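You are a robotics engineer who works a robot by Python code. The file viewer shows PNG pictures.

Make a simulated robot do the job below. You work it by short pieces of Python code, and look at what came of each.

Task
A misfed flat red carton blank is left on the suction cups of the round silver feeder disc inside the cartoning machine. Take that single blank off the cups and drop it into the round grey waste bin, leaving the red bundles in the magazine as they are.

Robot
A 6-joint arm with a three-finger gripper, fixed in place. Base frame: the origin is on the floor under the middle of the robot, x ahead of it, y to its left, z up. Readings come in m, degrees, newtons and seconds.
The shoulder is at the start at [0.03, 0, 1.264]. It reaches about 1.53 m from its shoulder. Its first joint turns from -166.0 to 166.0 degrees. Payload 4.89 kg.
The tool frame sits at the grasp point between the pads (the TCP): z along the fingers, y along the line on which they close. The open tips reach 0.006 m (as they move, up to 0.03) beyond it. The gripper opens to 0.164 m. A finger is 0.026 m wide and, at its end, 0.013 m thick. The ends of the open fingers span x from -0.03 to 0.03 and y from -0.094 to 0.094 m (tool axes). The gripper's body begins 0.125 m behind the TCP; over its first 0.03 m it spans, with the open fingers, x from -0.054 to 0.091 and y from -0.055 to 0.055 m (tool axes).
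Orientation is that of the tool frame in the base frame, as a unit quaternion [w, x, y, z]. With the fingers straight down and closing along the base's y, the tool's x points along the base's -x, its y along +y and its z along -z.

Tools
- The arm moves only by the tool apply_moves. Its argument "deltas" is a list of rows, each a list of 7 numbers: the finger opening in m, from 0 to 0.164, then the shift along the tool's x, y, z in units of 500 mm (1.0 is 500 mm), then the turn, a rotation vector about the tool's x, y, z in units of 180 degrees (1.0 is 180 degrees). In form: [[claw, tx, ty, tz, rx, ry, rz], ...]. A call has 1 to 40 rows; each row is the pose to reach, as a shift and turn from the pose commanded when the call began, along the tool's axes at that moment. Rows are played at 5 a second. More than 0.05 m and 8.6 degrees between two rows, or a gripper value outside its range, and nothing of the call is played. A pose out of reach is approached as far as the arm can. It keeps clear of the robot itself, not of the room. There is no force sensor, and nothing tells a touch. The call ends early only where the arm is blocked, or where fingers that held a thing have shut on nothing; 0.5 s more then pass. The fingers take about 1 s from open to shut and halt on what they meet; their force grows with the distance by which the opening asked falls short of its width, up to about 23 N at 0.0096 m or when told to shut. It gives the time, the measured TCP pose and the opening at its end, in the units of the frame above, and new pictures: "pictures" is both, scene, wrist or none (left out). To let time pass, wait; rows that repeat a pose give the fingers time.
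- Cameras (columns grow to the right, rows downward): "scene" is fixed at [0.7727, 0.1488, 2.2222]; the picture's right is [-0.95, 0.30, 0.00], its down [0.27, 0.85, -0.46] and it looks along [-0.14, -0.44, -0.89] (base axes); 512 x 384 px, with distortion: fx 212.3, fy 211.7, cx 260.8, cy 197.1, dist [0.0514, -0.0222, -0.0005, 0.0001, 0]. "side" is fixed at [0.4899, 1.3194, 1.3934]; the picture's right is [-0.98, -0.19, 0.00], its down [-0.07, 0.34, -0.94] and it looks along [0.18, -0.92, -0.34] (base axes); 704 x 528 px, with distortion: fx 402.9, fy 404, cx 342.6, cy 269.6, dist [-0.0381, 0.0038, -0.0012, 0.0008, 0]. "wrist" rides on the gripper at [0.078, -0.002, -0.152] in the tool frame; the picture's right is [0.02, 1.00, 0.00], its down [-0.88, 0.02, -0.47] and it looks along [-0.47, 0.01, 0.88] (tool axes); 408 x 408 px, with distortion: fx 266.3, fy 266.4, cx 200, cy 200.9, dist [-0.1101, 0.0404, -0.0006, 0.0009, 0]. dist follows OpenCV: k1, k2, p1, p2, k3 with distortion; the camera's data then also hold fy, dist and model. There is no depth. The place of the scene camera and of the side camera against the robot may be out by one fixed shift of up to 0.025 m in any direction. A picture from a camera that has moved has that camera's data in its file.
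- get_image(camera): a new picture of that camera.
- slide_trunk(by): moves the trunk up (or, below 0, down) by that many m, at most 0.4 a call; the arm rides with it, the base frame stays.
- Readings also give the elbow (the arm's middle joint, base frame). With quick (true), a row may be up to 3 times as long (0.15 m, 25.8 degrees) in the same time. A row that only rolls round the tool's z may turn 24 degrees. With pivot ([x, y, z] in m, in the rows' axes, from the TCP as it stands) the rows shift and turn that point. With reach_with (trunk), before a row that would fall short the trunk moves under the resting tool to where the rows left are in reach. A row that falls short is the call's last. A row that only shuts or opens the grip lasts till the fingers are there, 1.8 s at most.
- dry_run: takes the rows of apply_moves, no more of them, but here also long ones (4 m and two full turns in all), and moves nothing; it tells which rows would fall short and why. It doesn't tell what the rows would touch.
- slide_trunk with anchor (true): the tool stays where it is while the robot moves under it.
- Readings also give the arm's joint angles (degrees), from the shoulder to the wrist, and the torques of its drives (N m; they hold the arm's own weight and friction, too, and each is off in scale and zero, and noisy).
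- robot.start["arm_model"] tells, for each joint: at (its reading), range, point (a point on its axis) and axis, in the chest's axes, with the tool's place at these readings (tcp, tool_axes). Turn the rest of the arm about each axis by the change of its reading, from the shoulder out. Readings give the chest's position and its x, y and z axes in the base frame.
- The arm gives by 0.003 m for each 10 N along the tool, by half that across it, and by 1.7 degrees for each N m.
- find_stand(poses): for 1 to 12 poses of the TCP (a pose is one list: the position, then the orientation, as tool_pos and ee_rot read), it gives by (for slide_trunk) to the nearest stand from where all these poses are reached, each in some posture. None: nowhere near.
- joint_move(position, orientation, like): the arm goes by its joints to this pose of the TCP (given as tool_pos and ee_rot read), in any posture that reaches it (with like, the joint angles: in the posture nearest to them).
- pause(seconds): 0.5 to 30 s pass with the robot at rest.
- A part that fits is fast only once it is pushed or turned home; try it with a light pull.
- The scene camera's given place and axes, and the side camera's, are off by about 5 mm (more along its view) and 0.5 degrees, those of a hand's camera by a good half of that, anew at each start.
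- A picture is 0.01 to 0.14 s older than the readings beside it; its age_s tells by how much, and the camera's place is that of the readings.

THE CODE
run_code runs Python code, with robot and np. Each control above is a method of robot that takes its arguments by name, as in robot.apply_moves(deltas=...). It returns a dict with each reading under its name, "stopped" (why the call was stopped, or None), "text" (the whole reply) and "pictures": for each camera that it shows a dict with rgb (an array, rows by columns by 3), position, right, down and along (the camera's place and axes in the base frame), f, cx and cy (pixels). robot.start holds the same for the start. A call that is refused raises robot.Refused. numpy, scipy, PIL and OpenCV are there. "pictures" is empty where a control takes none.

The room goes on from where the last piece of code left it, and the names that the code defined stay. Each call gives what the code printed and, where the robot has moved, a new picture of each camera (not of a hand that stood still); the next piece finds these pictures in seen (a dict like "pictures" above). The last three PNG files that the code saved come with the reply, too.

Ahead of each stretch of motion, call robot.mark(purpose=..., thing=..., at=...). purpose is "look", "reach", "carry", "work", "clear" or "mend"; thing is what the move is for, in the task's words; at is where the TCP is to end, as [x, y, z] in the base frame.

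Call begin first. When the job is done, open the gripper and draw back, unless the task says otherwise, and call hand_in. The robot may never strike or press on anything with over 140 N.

Request:
begin()

```text
The code runs in /workdir/runs/start0.
clock: 0.0
tool_pos: [0.5782, -0.1407, 1.5719]
ee_rot: [0.0, 0.001, 1.0, -0.001]
gripper_width: 0.1637
joint angles: [14.5, -7.8, 0.0, 88.1, 0.0, 90.0, -14.5]
joint torques: [3.18, -21.1, 0.33, -28.98, -0.13, -0.03, -0.22]
elbow: [-0.048, 0.0213, 1.8511]
trunk travel left (down, up): [-0.311, 0.079]
chest position: [-0.0003, -0.0006, 1.2642]
chest axes: [[1.0, 0.0, 0.0], [0.0, 1.0, 0.0], [0.0, 0.0, 1.0]]
at 0 s; pictures: scene, wrist, side
```

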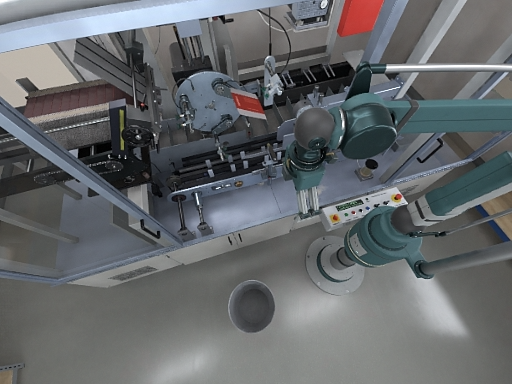

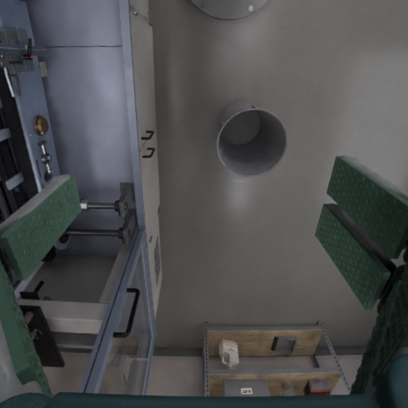

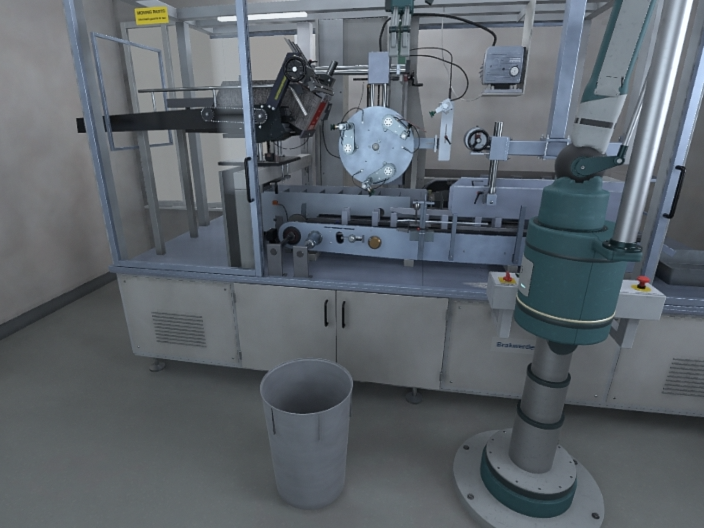

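```python
from PIL import Image
import cv2
S=robot.start
print(S.keys())
print(S['arm_model'])
for k,p in S['pictures'].items():
    print(k,{a:b for a,b in p.items() if a!='rgb'})
def crop(p,box,s,name):
    im=Image.fromarray(p['rgb']).crop(box)
    im=im.resize((im.width*s,im.height*s),Image.BICUBIC); im.save(name)
P=S['pictures']
crop(P['scene'],(160,40,320,200),6,'a.png')
crop(P['side'],(300,30,520,230),5,'b.png')
crop(P['scene'],(0,0,512,384),3,'c.png')
```

```text
dict_keys(['stopped', 'text', 'clock', 'tool_pos', 'ee_rot', 'gripper_width', 'joint angles', 'joint torques', 'elbow', 'trunk travel left (down, up)', 'chest position', 'chest axes', 'pictures', 'arm_model'])
{'at': [14.5, -7.8, 0.0, 88.06, 0.0, 90.0, -14.5], 'range': [[-164.0, 164.0], [-52.0, 84.0], [0.0, 0.0], [28.0, 167.0], [-164.0, 164.0], [-115.0, 115.0], [-172.0, 172.0]], 'point': [[0.03, 0.0, -0.178], [0.03, 0.0, 0.0], [0.0067, 0.006, 0.1762], [-0.0478, 0.0201, 0.5873], [0.4816, -0.1168, 0.6058], [0.5784, -0.1419, 0.6058], [0.5784, -0.1419, 0.5408]], 'axis': [[0.0, 0.0, -1.0], [0.0, 0.0, 0.0], [0.0, 0.0, 0.0], [0.0, 0.0, 0.0], [0.9681, -0.2504, 0.0], [0.2504, 0.9681, -0.0001], [0.0, -0.0001, -1.0]], 'slides': [False, False, False, False, False, False, False], 'tcp': [0.5784, -0.1419, 0.3088], 'tool_axes': [[-1.0, 0.0, 0.0], [0.0, 1.0, -0.0001], [0.0, -0.0001, -1.0]]}
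scene {'position': array([0.7727, 0.1488, 2.2222]), 'right': array([-0.9544,  0.2985,  0.    ]), 'down': array([ 0.2655,  0.849 , -0.4568]), 'along': array([-0.1364, -0.436 , -0.8896]), 'f': 212.3, 'cx': 260.8, 'cy': 197.1, 'fy': 211.7, 'dist': array([ 0.0514, -0.0222, -0.0005,  0.0001,  0.    ]), 'model': 'radial', 'age_s': 0.047}
wrist {'position': array([ 0.5   , -0.1423,  1.7245]), 'right': array([-2.070e-02,  9.998e-01, -2.000e-04]), 'down': array([0.881 , 0.0184, 0.4729]), 'along': array([ 0.4728,  0.0096, -0.8812]), 'f': 266.3, 'cx': 200.0, 'cy': 200.9, 'fy': 266.4, 'dist': array([-0.1101,  0.0404, -0.0006,  0.0009,  0.    ]), 'model': 'radial', 'age_s': 0.022}
side {'position': array([0.4899, 1.3194, 1.3934]), 'right': array([-0.9816, -0.191 ,  0.    ]), 'down': array([-0.0657,  0.3377, -0.939 ]), 'along': array([ 0.1793, -0.9217, -0.344 ]), 'f': 402.9, 'cx': 342.6, 'cy': 269.6, 'fy': 404.0, 'dist': array([-0.0381,  0.0038, -0.0012,  0.0008,  0.    ]), 'model': 'radial', 'age_s': 0.036}
at 0 s; pictures: a.png, b.png, c.png
```

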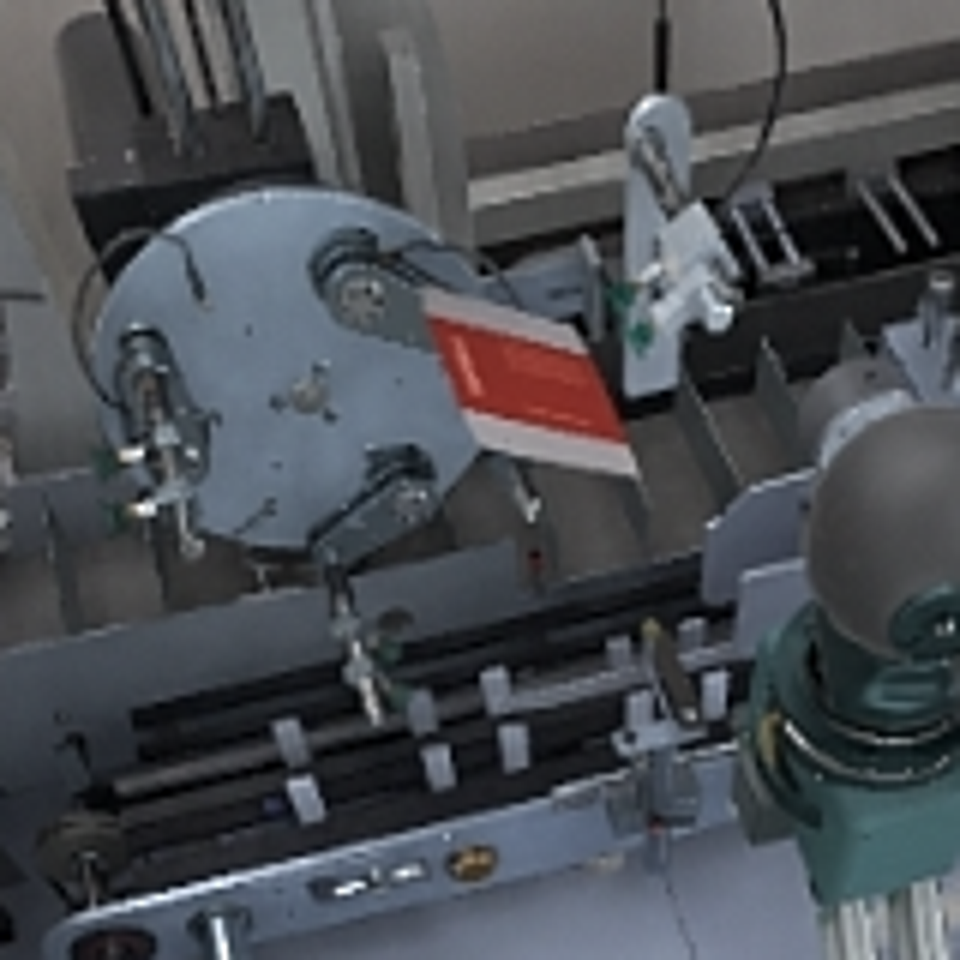

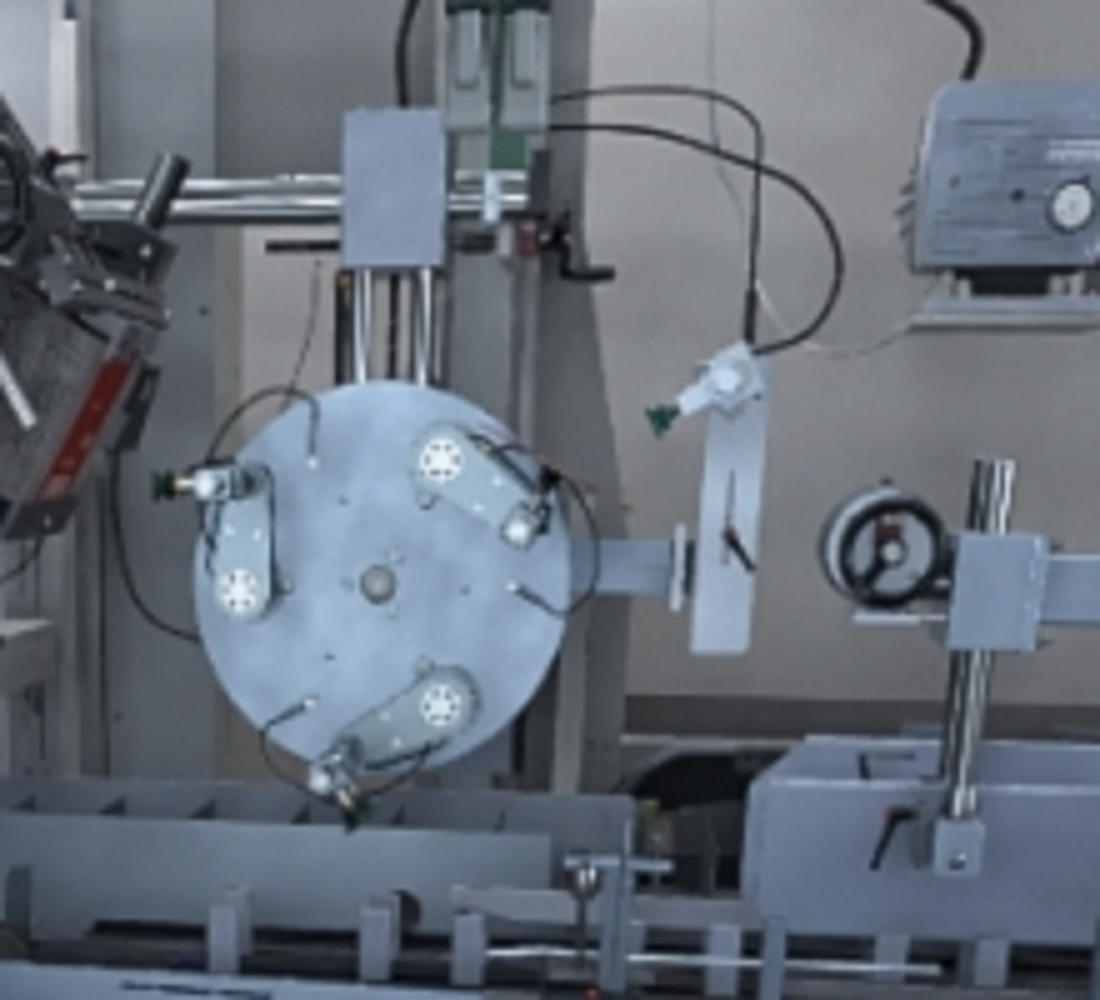

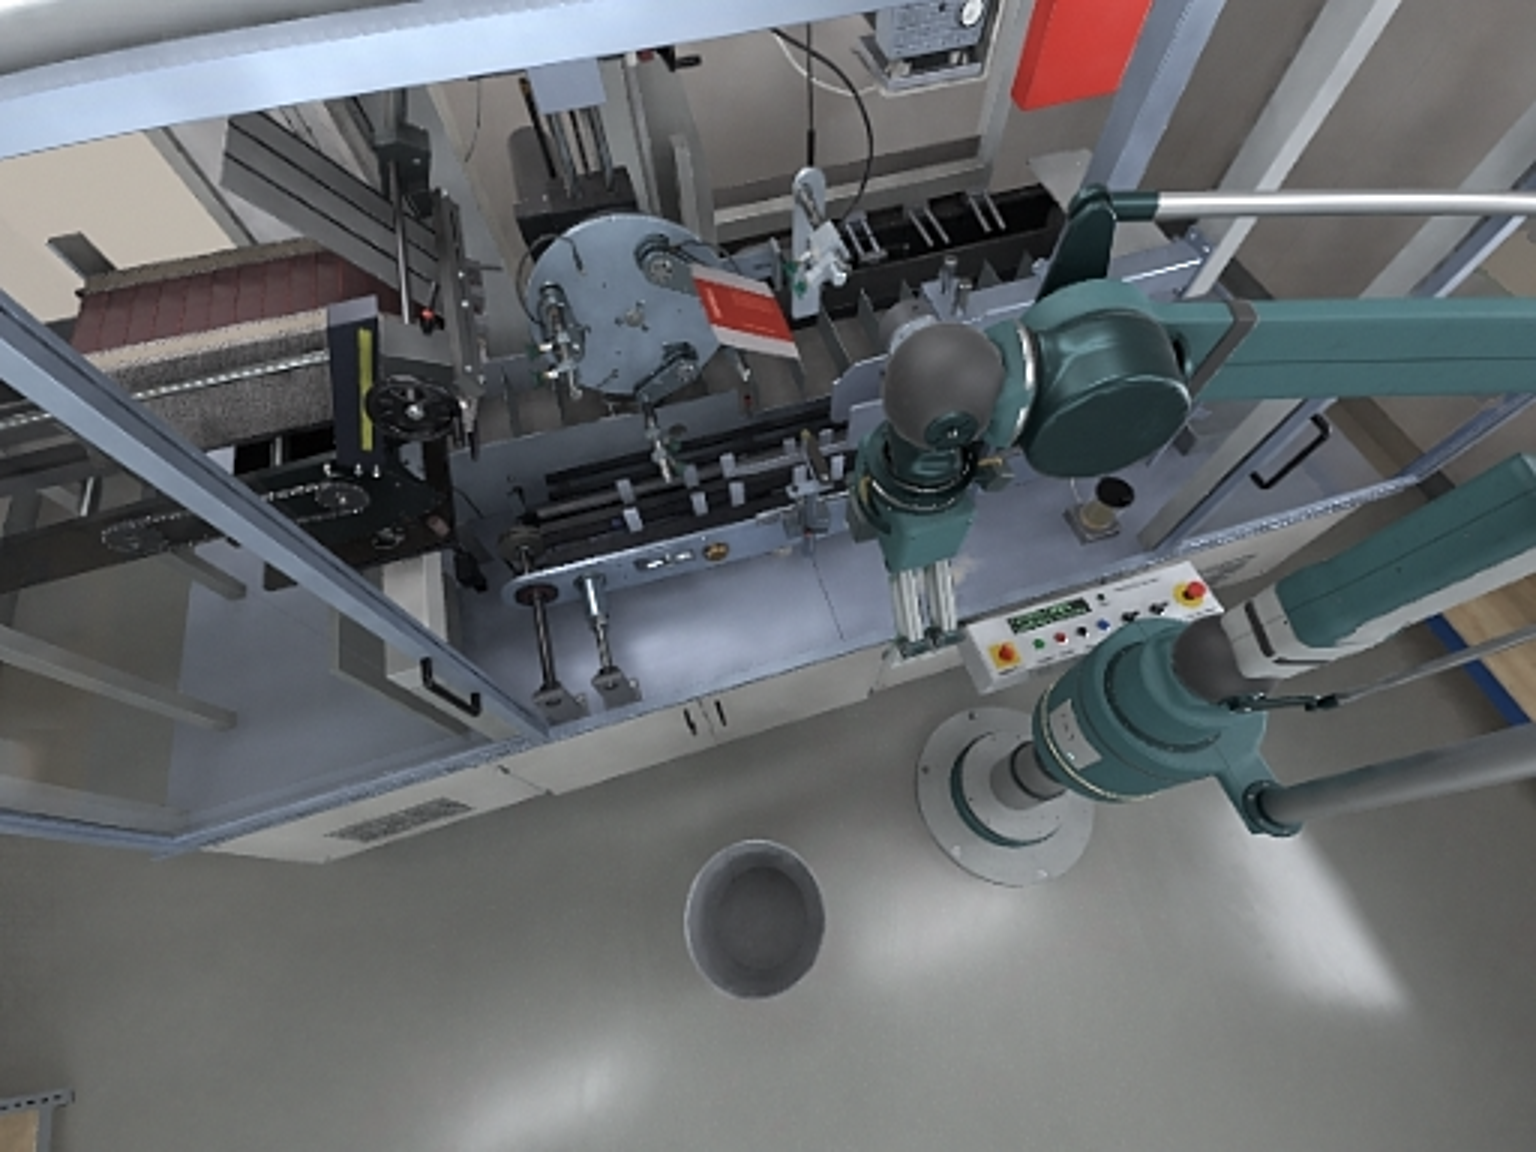

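```python
def K(p): return np.array([[p['f'],0,p['cx']],[0,p['fy'],p['cy']],[0,0,1.]])
def Rc(p):
    R=np.array([p['right'],p['down'],p['along']]).T
    u,s,vt=np.linalg.svd(R); return u@vt
def ray(p,uv):
    n=cv2.undistortPoints(np.array([[uv]],float),K(p),np.array(p['dist'],float))[0,0]
    d=Rc(p)@np.array([n[0],n[1],1]); return np.array(p['position']),d/np.linalg.norm(d)
def proj(p,X):
    X=np.atleast_2d(np.array(X,float)); c=(X-p['position'])@Rc(p)
    return cv2.projectPoints(c,np.zeros(3),np.zeros(3),K(p),np.array(p['dist'],float))[0][:,0]
def tri(*obs):
    A=np.zeros((3,3));b=np.zeros(3);rs=[ray(p,uv) for p,uv in obs]
    for o,d in rs:
        M=np.eye(3)-np.outer(d,d);A+=M;b+=M@o
    X=np.linalg.solve(A,b)
    return X,[float(np.linalg.norm(np.cross(X-o,d))) for o,d in rs]
def onplane(p,uv,n,x0):
    o,d=ray(p,uv); n=np.array(n,float); return o+d*((np.array(x0)-o)@n)/(d@n)
np.set_printoptions(precision=4,suppress=True)
avg={}
for cam in ['scene','side']:
    ims=[robot.get_image(camera=cam)['pictures'][cam] for i in range(6)]
    print([np.abs(i['rgb'].astype(float)-ims[0]['rgb']).mean() for i in ims])
    avg[cam]=dict(ims[0]); avg[cam]['rgb']=np.mean([i['rgb'] for i in ims],0).astype(np.uint8)
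def crop(p,box,s,name,pts=None,grid=10):
    from PIL import ImageDraw
    im=Image.fromarray(p['rgb']).crop(box)
    im=im.resize((im.width*s,im.height*s),Image.LANCZOS)
    d=ImageDraw.Draw(im)
    if grid:
        for u in range(-(-box[0]//grid)*grid,box[2],grid):
            x=(u-box[0]+.5)*s; d.line([x,0,x,8],fill='yellow'); d.text((x+2,8),str(u),fill='yellow')
        for v in range(-(-box[1]//grid)*grid,box[3],grid):
            y=(v-box[1]+.5)*s; d.line([0,y,8,y],fill='yellow'); d.text((10,y-5),str(v),fill='yellow')
    if pts is not None:
        for u,v in pts:
            x=(u-box[0]+.5)*s;y=(v-box[1]+.5)*s; d.ellipse([x-3,y-3,x+3,y+3],outline='lime')
    im.save(name)
crop(avg['scene'],(205,55,295,140),12,'a.png')
crop(avg['side'],(375,90,460,170),12,'b.png')
crop(avg['side'],(0,0,704,528),2,'c.png',grid=50)
```

```text
[np.float64(0.0), np.float64(0.884613037109375), np.float64(0.8854115804036459), np.float64(0.8852674696180556), np.float64(0.8839552137586806), np.float64(0.8834143744574653)]
[np.float64(0.0), np.float64(0.799298022842057), np.float64(0.7976578641528925), np.float64(0.7997553661616161), np.float64(0.8000530876951332), np.float64(0.8003660540059688)]
at 0 s; pictures: a.png, b.png, c.png
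```

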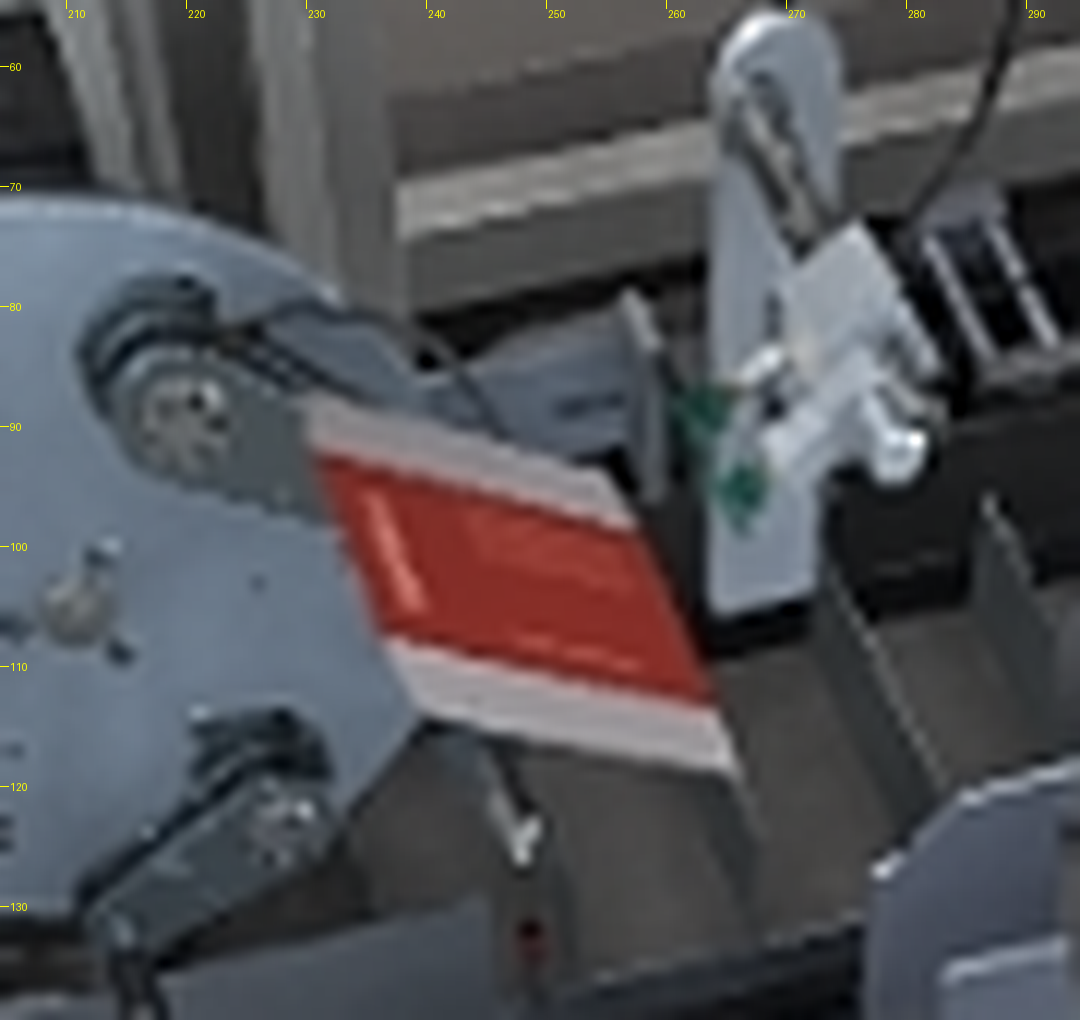

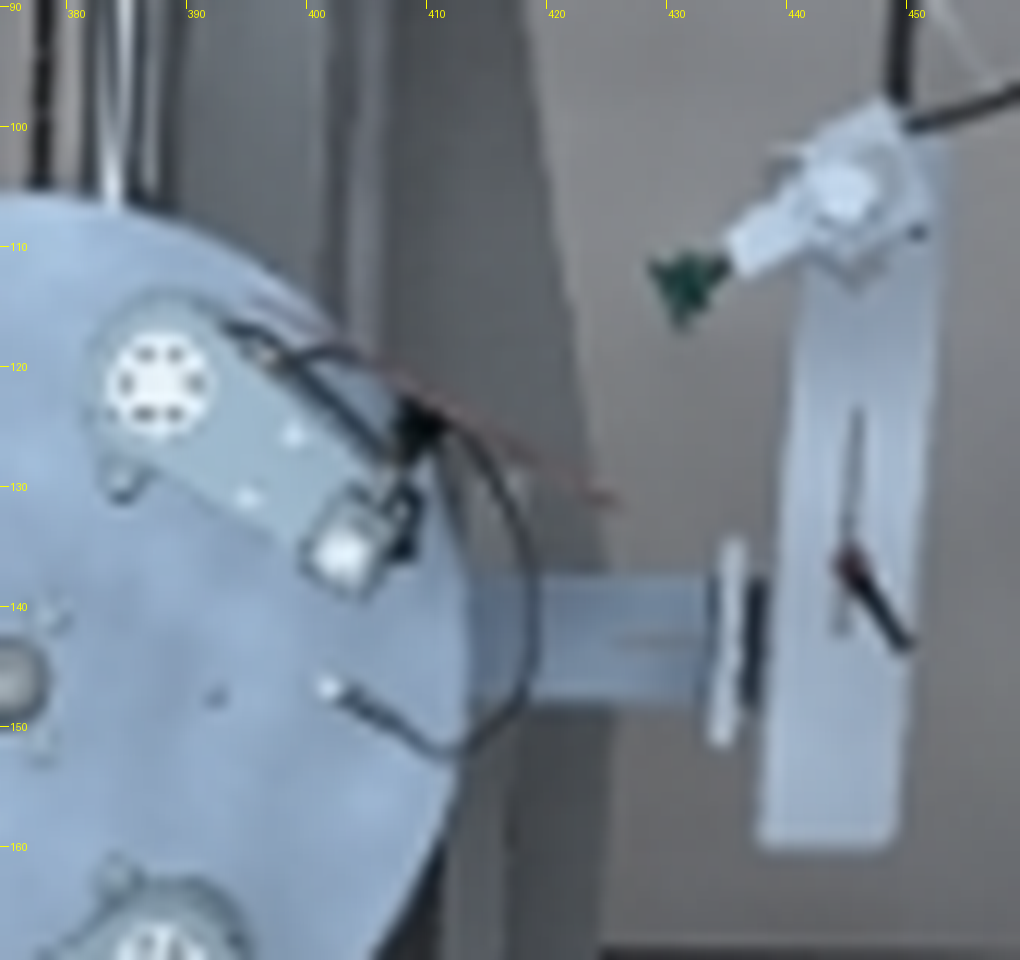

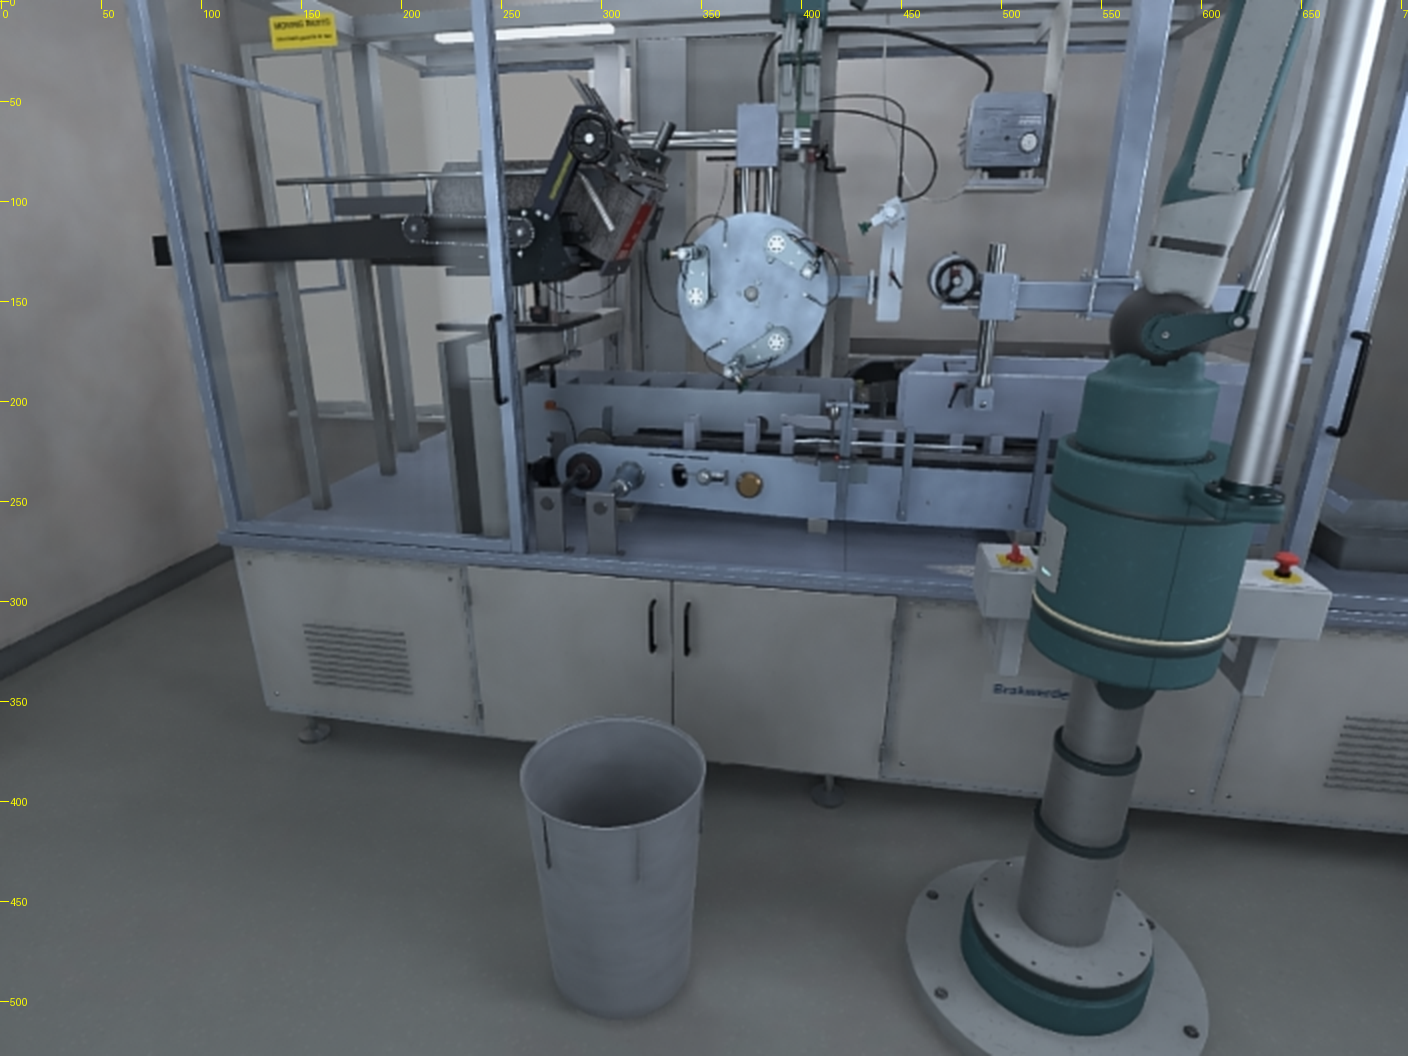

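```python
sc,sd=avg['scene'],avg['side']; w0=P['wrist']
pairs={'hub':((210.8,105.3),(375,146)),
'pivUR':((220,89.7),(387.7,121.5)),
'pivLR':((228.3,123),(387.7,170.7)),
'rodend':((248,125),(402.8,135.7)),
'blank near hi':((239.3,114),(396,114.3)),
'blank near lo':((266,119),(426.5,131.8)),
'blank far hi':((229.3,87.2),(395,114.3)),
'blank far lo':((255,93.5),(423,130.5)),
'counter cup near':((266,95.5),(431.5,113.5)),
'counter cup far':((263,88.5),(431,113.5)),
'counter rodend':((279,92.5),(444.7,105.5)),
'plate BL':((263.7,105.5),(437.6,160.3)),
'plate BR':((272.3,104),(449,160.3)),
'brass':((238.2,183.3),(374.3,242)),
'estopL':((335,217.5),(507.5,275.5)),
'estopR':((397.8,196.5),(643,278.5)),
}
T={}
for k,(a,b) in pairs.items():
    T[k],e=tri((sc,a),(sd,b)); print(k,T[k],np.round(e,4))
print('brass w',tri((sc,(238.2,183.3)),(w0,(41,125))),tri((sd,(374.3,242)),(w0,(41,125))))
crop(w0,(0,0,408,408),3,'a.png',grid=20)
crop(sc,(215,265,290,345),12,'b.png')
crop(sd,(245,345,365,520),6,'c.png')
```

```text
hub [ 0.7486 -1.0401  1.2693] [0.0145 0.0145]
pivUR [ 0.6773 -0.986   1.4004] [0.0144 0.0144]
pivLR [ 0.6659 -0.9941  1.1408] [0.0169 0.0169]
rodend [ 0.5821 -0.741   1.3356] [0.013 0.013]
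blank near hi [ 0.6221 -0.7331  1.4312] [0.0091 0.0091]
blank near lo [ 0.4742 -0.737   1.354 ] [0.0097 0.0097]
blank far hi [ 0.6326 -0.9375  1.4375] [0.0183 0.0183]
blank far lo [ 0.4838 -0.9461  1.3592] [0.0185 0.0185]
counter cup near [ 0.4534 -0.8147  1.4385] [0.0122 0.0122]
counter cup far [ 0.4539 -0.8705  1.4401] [0.0136 0.0136]
counter rodend [ 0.396  -0.7729  1.4735] [0.0115 0.0115]
plate BL [ 0.3999 -1.0169  1.2014] [0.0134 0.0134]
plate BR [ 0.3396 -1.0109  1.2033] [0.0131 0.0131]
brass [ 0.7009 -0.7101  0.8045] [0.0144 0.0144]
estopL [ 0.1309 -0.2213  0.8434] [0.0106 0.0106]
estopR [-0.3515 -0.2325  0.8624] [0.0097 0.0097]
brass w (array([ 0.6901, -0.6751,  0.8577]), [0.005215188057380371, 0.00521518805738021]) (array([ 0.7081, -0.7028,  0.8027]), [0.006436330460919137, 0.0064363304609193666])
at 0 s; pictures: a.png, b.png, c.png
```

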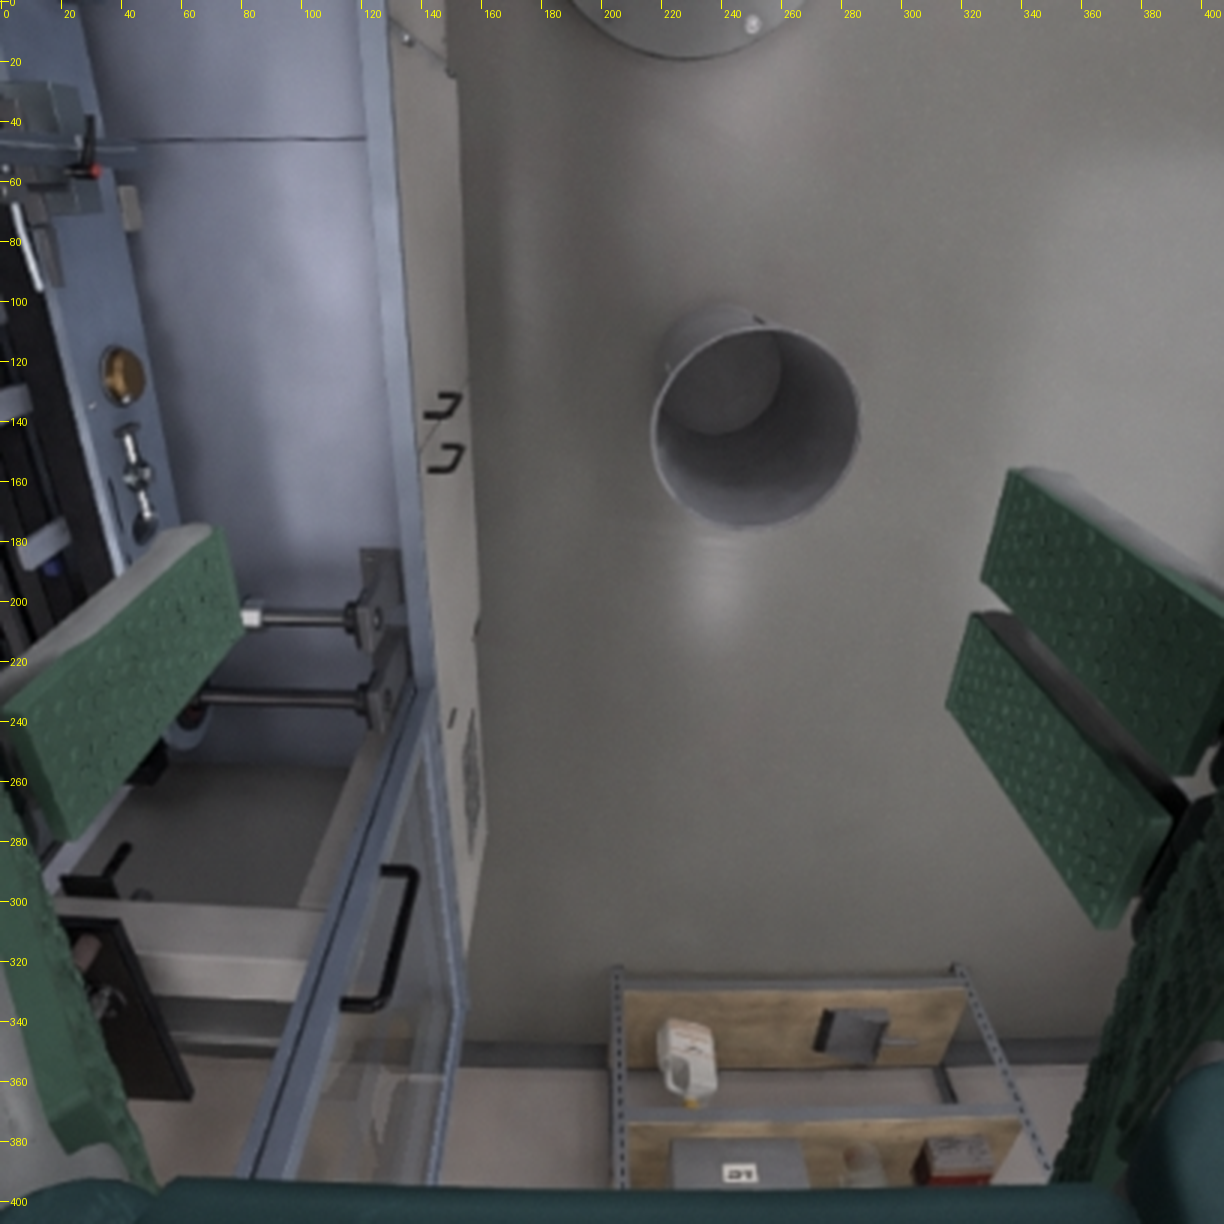

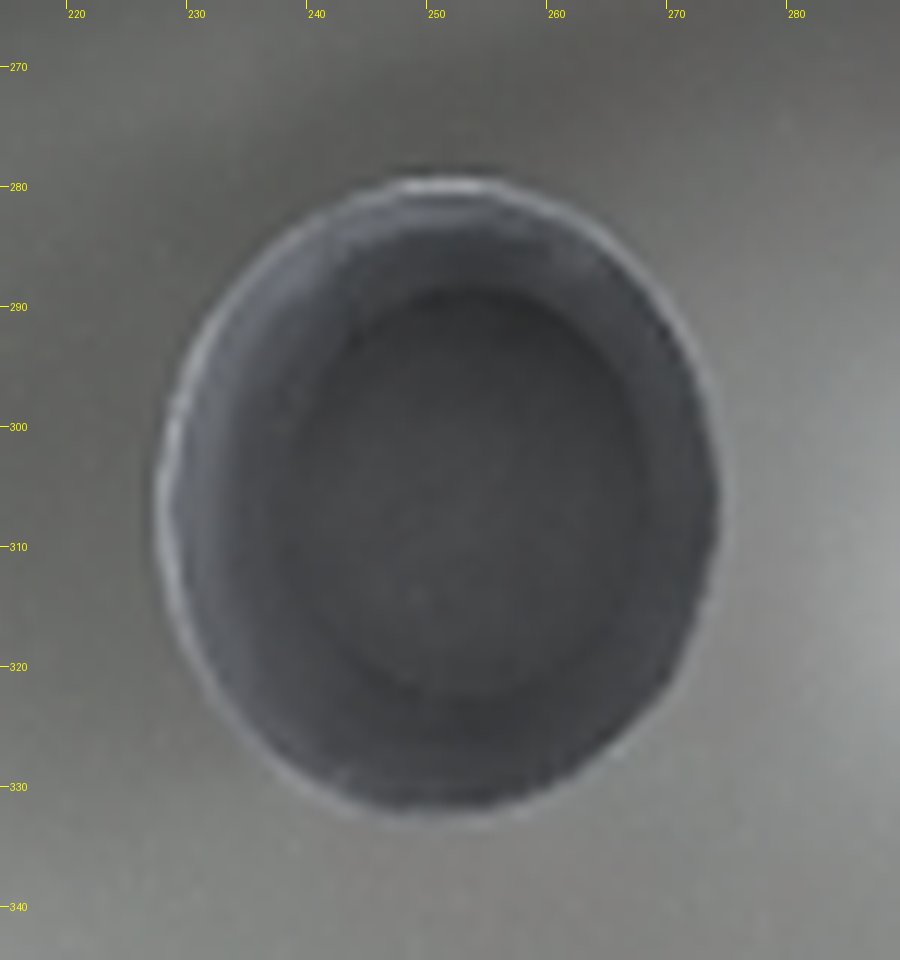

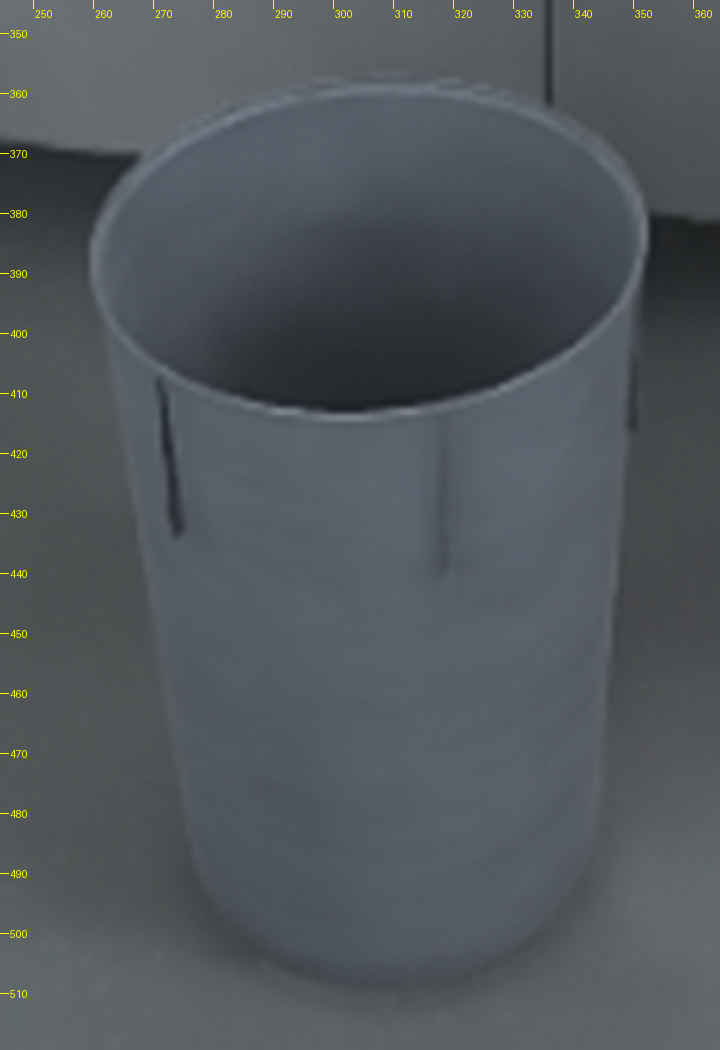

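```python
crop(sd,(370,0,440,75),12,'a.png')
crop(sc,(275,150,375,250),10,'b.png')
crop(sc,(160,165,290,265),9,'c.png')
```

```text
at 0 s; pictures: a.png, b.png, c.png
```

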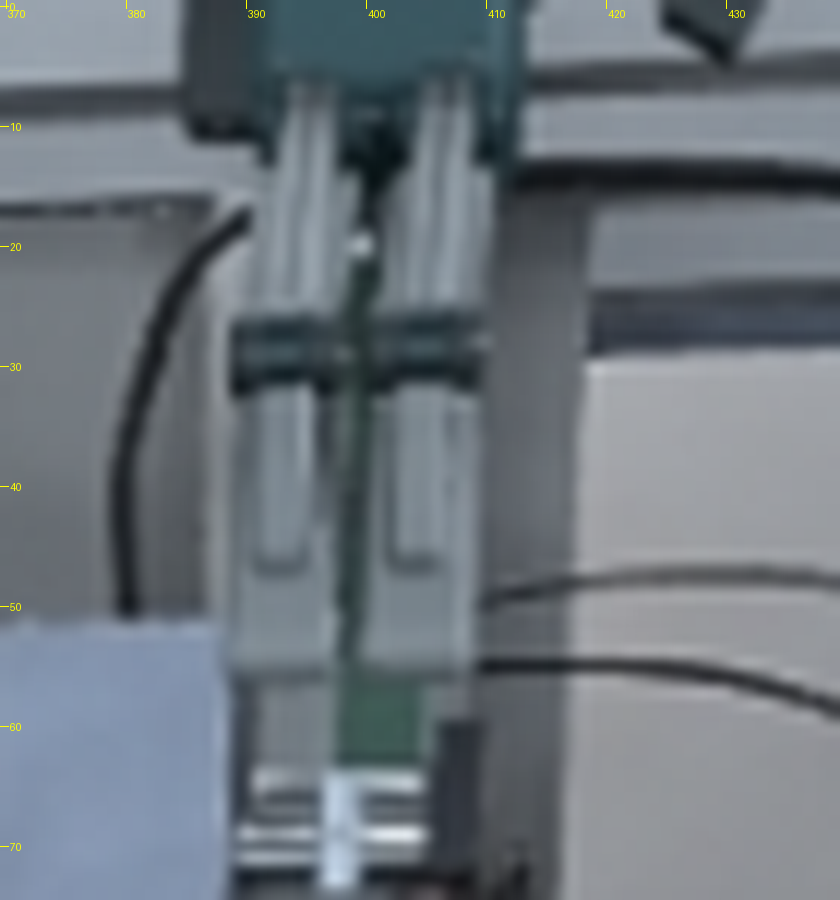

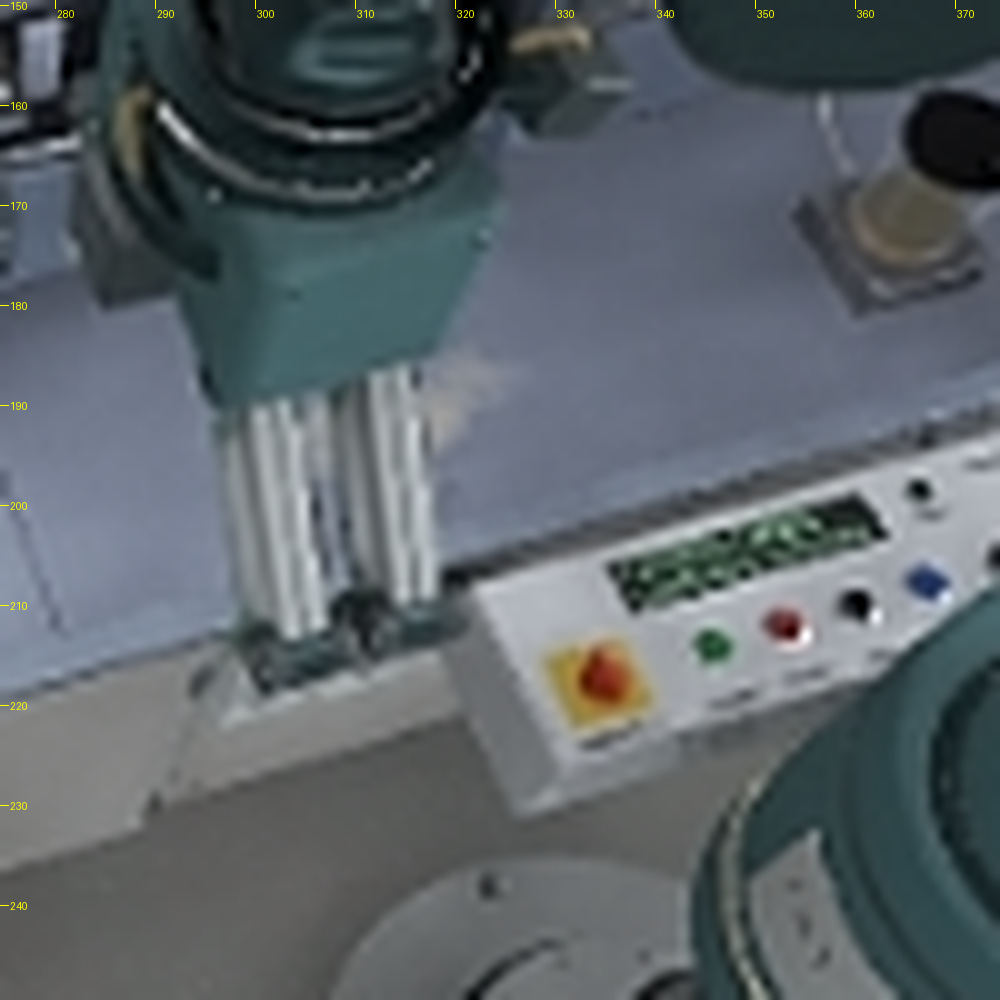

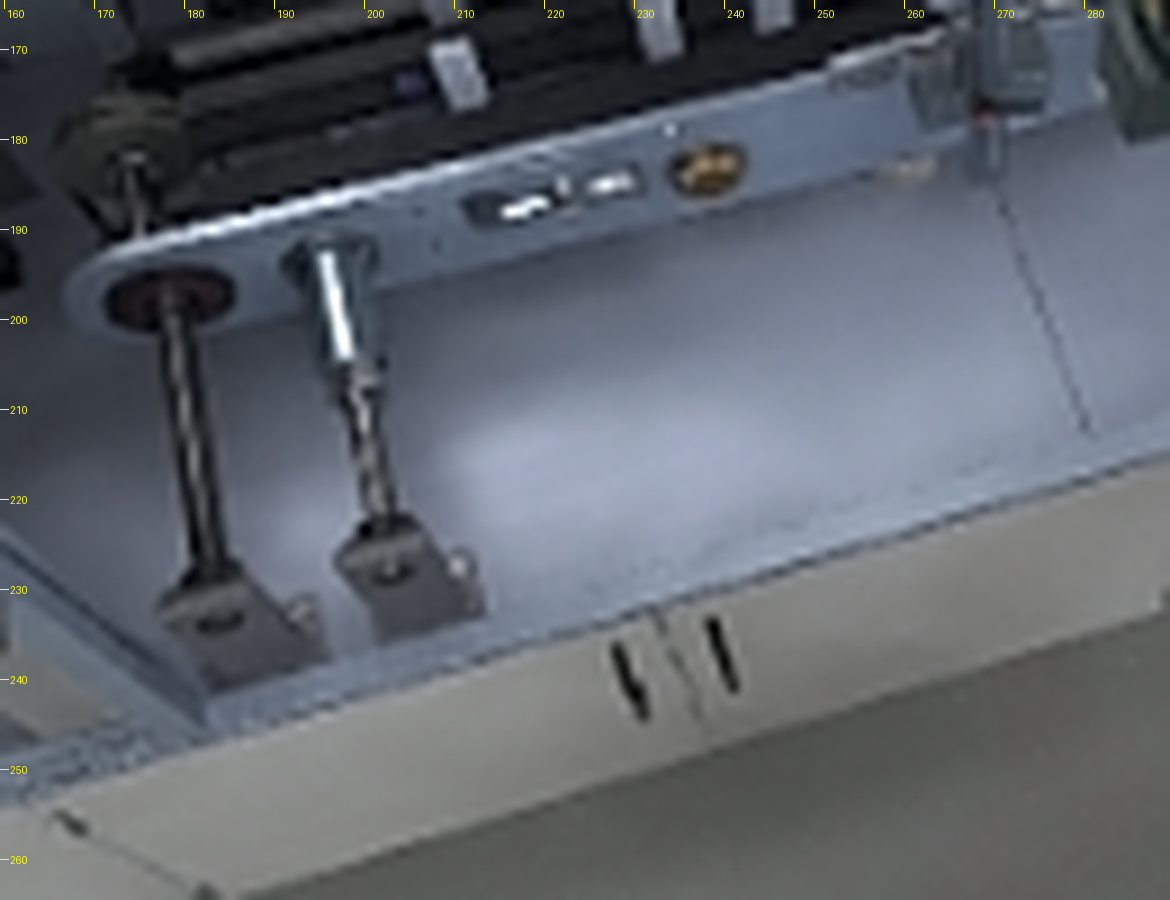

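```python
crop(sd,(250,200,450,345),6,'a.png')
crop(w0,(0,0,180,260),5,'b.png')
crop(sc,(295,225,375,305),10,'c.png')
```

```text
at 0 s; pictures: a.png, b.png, c.png
```

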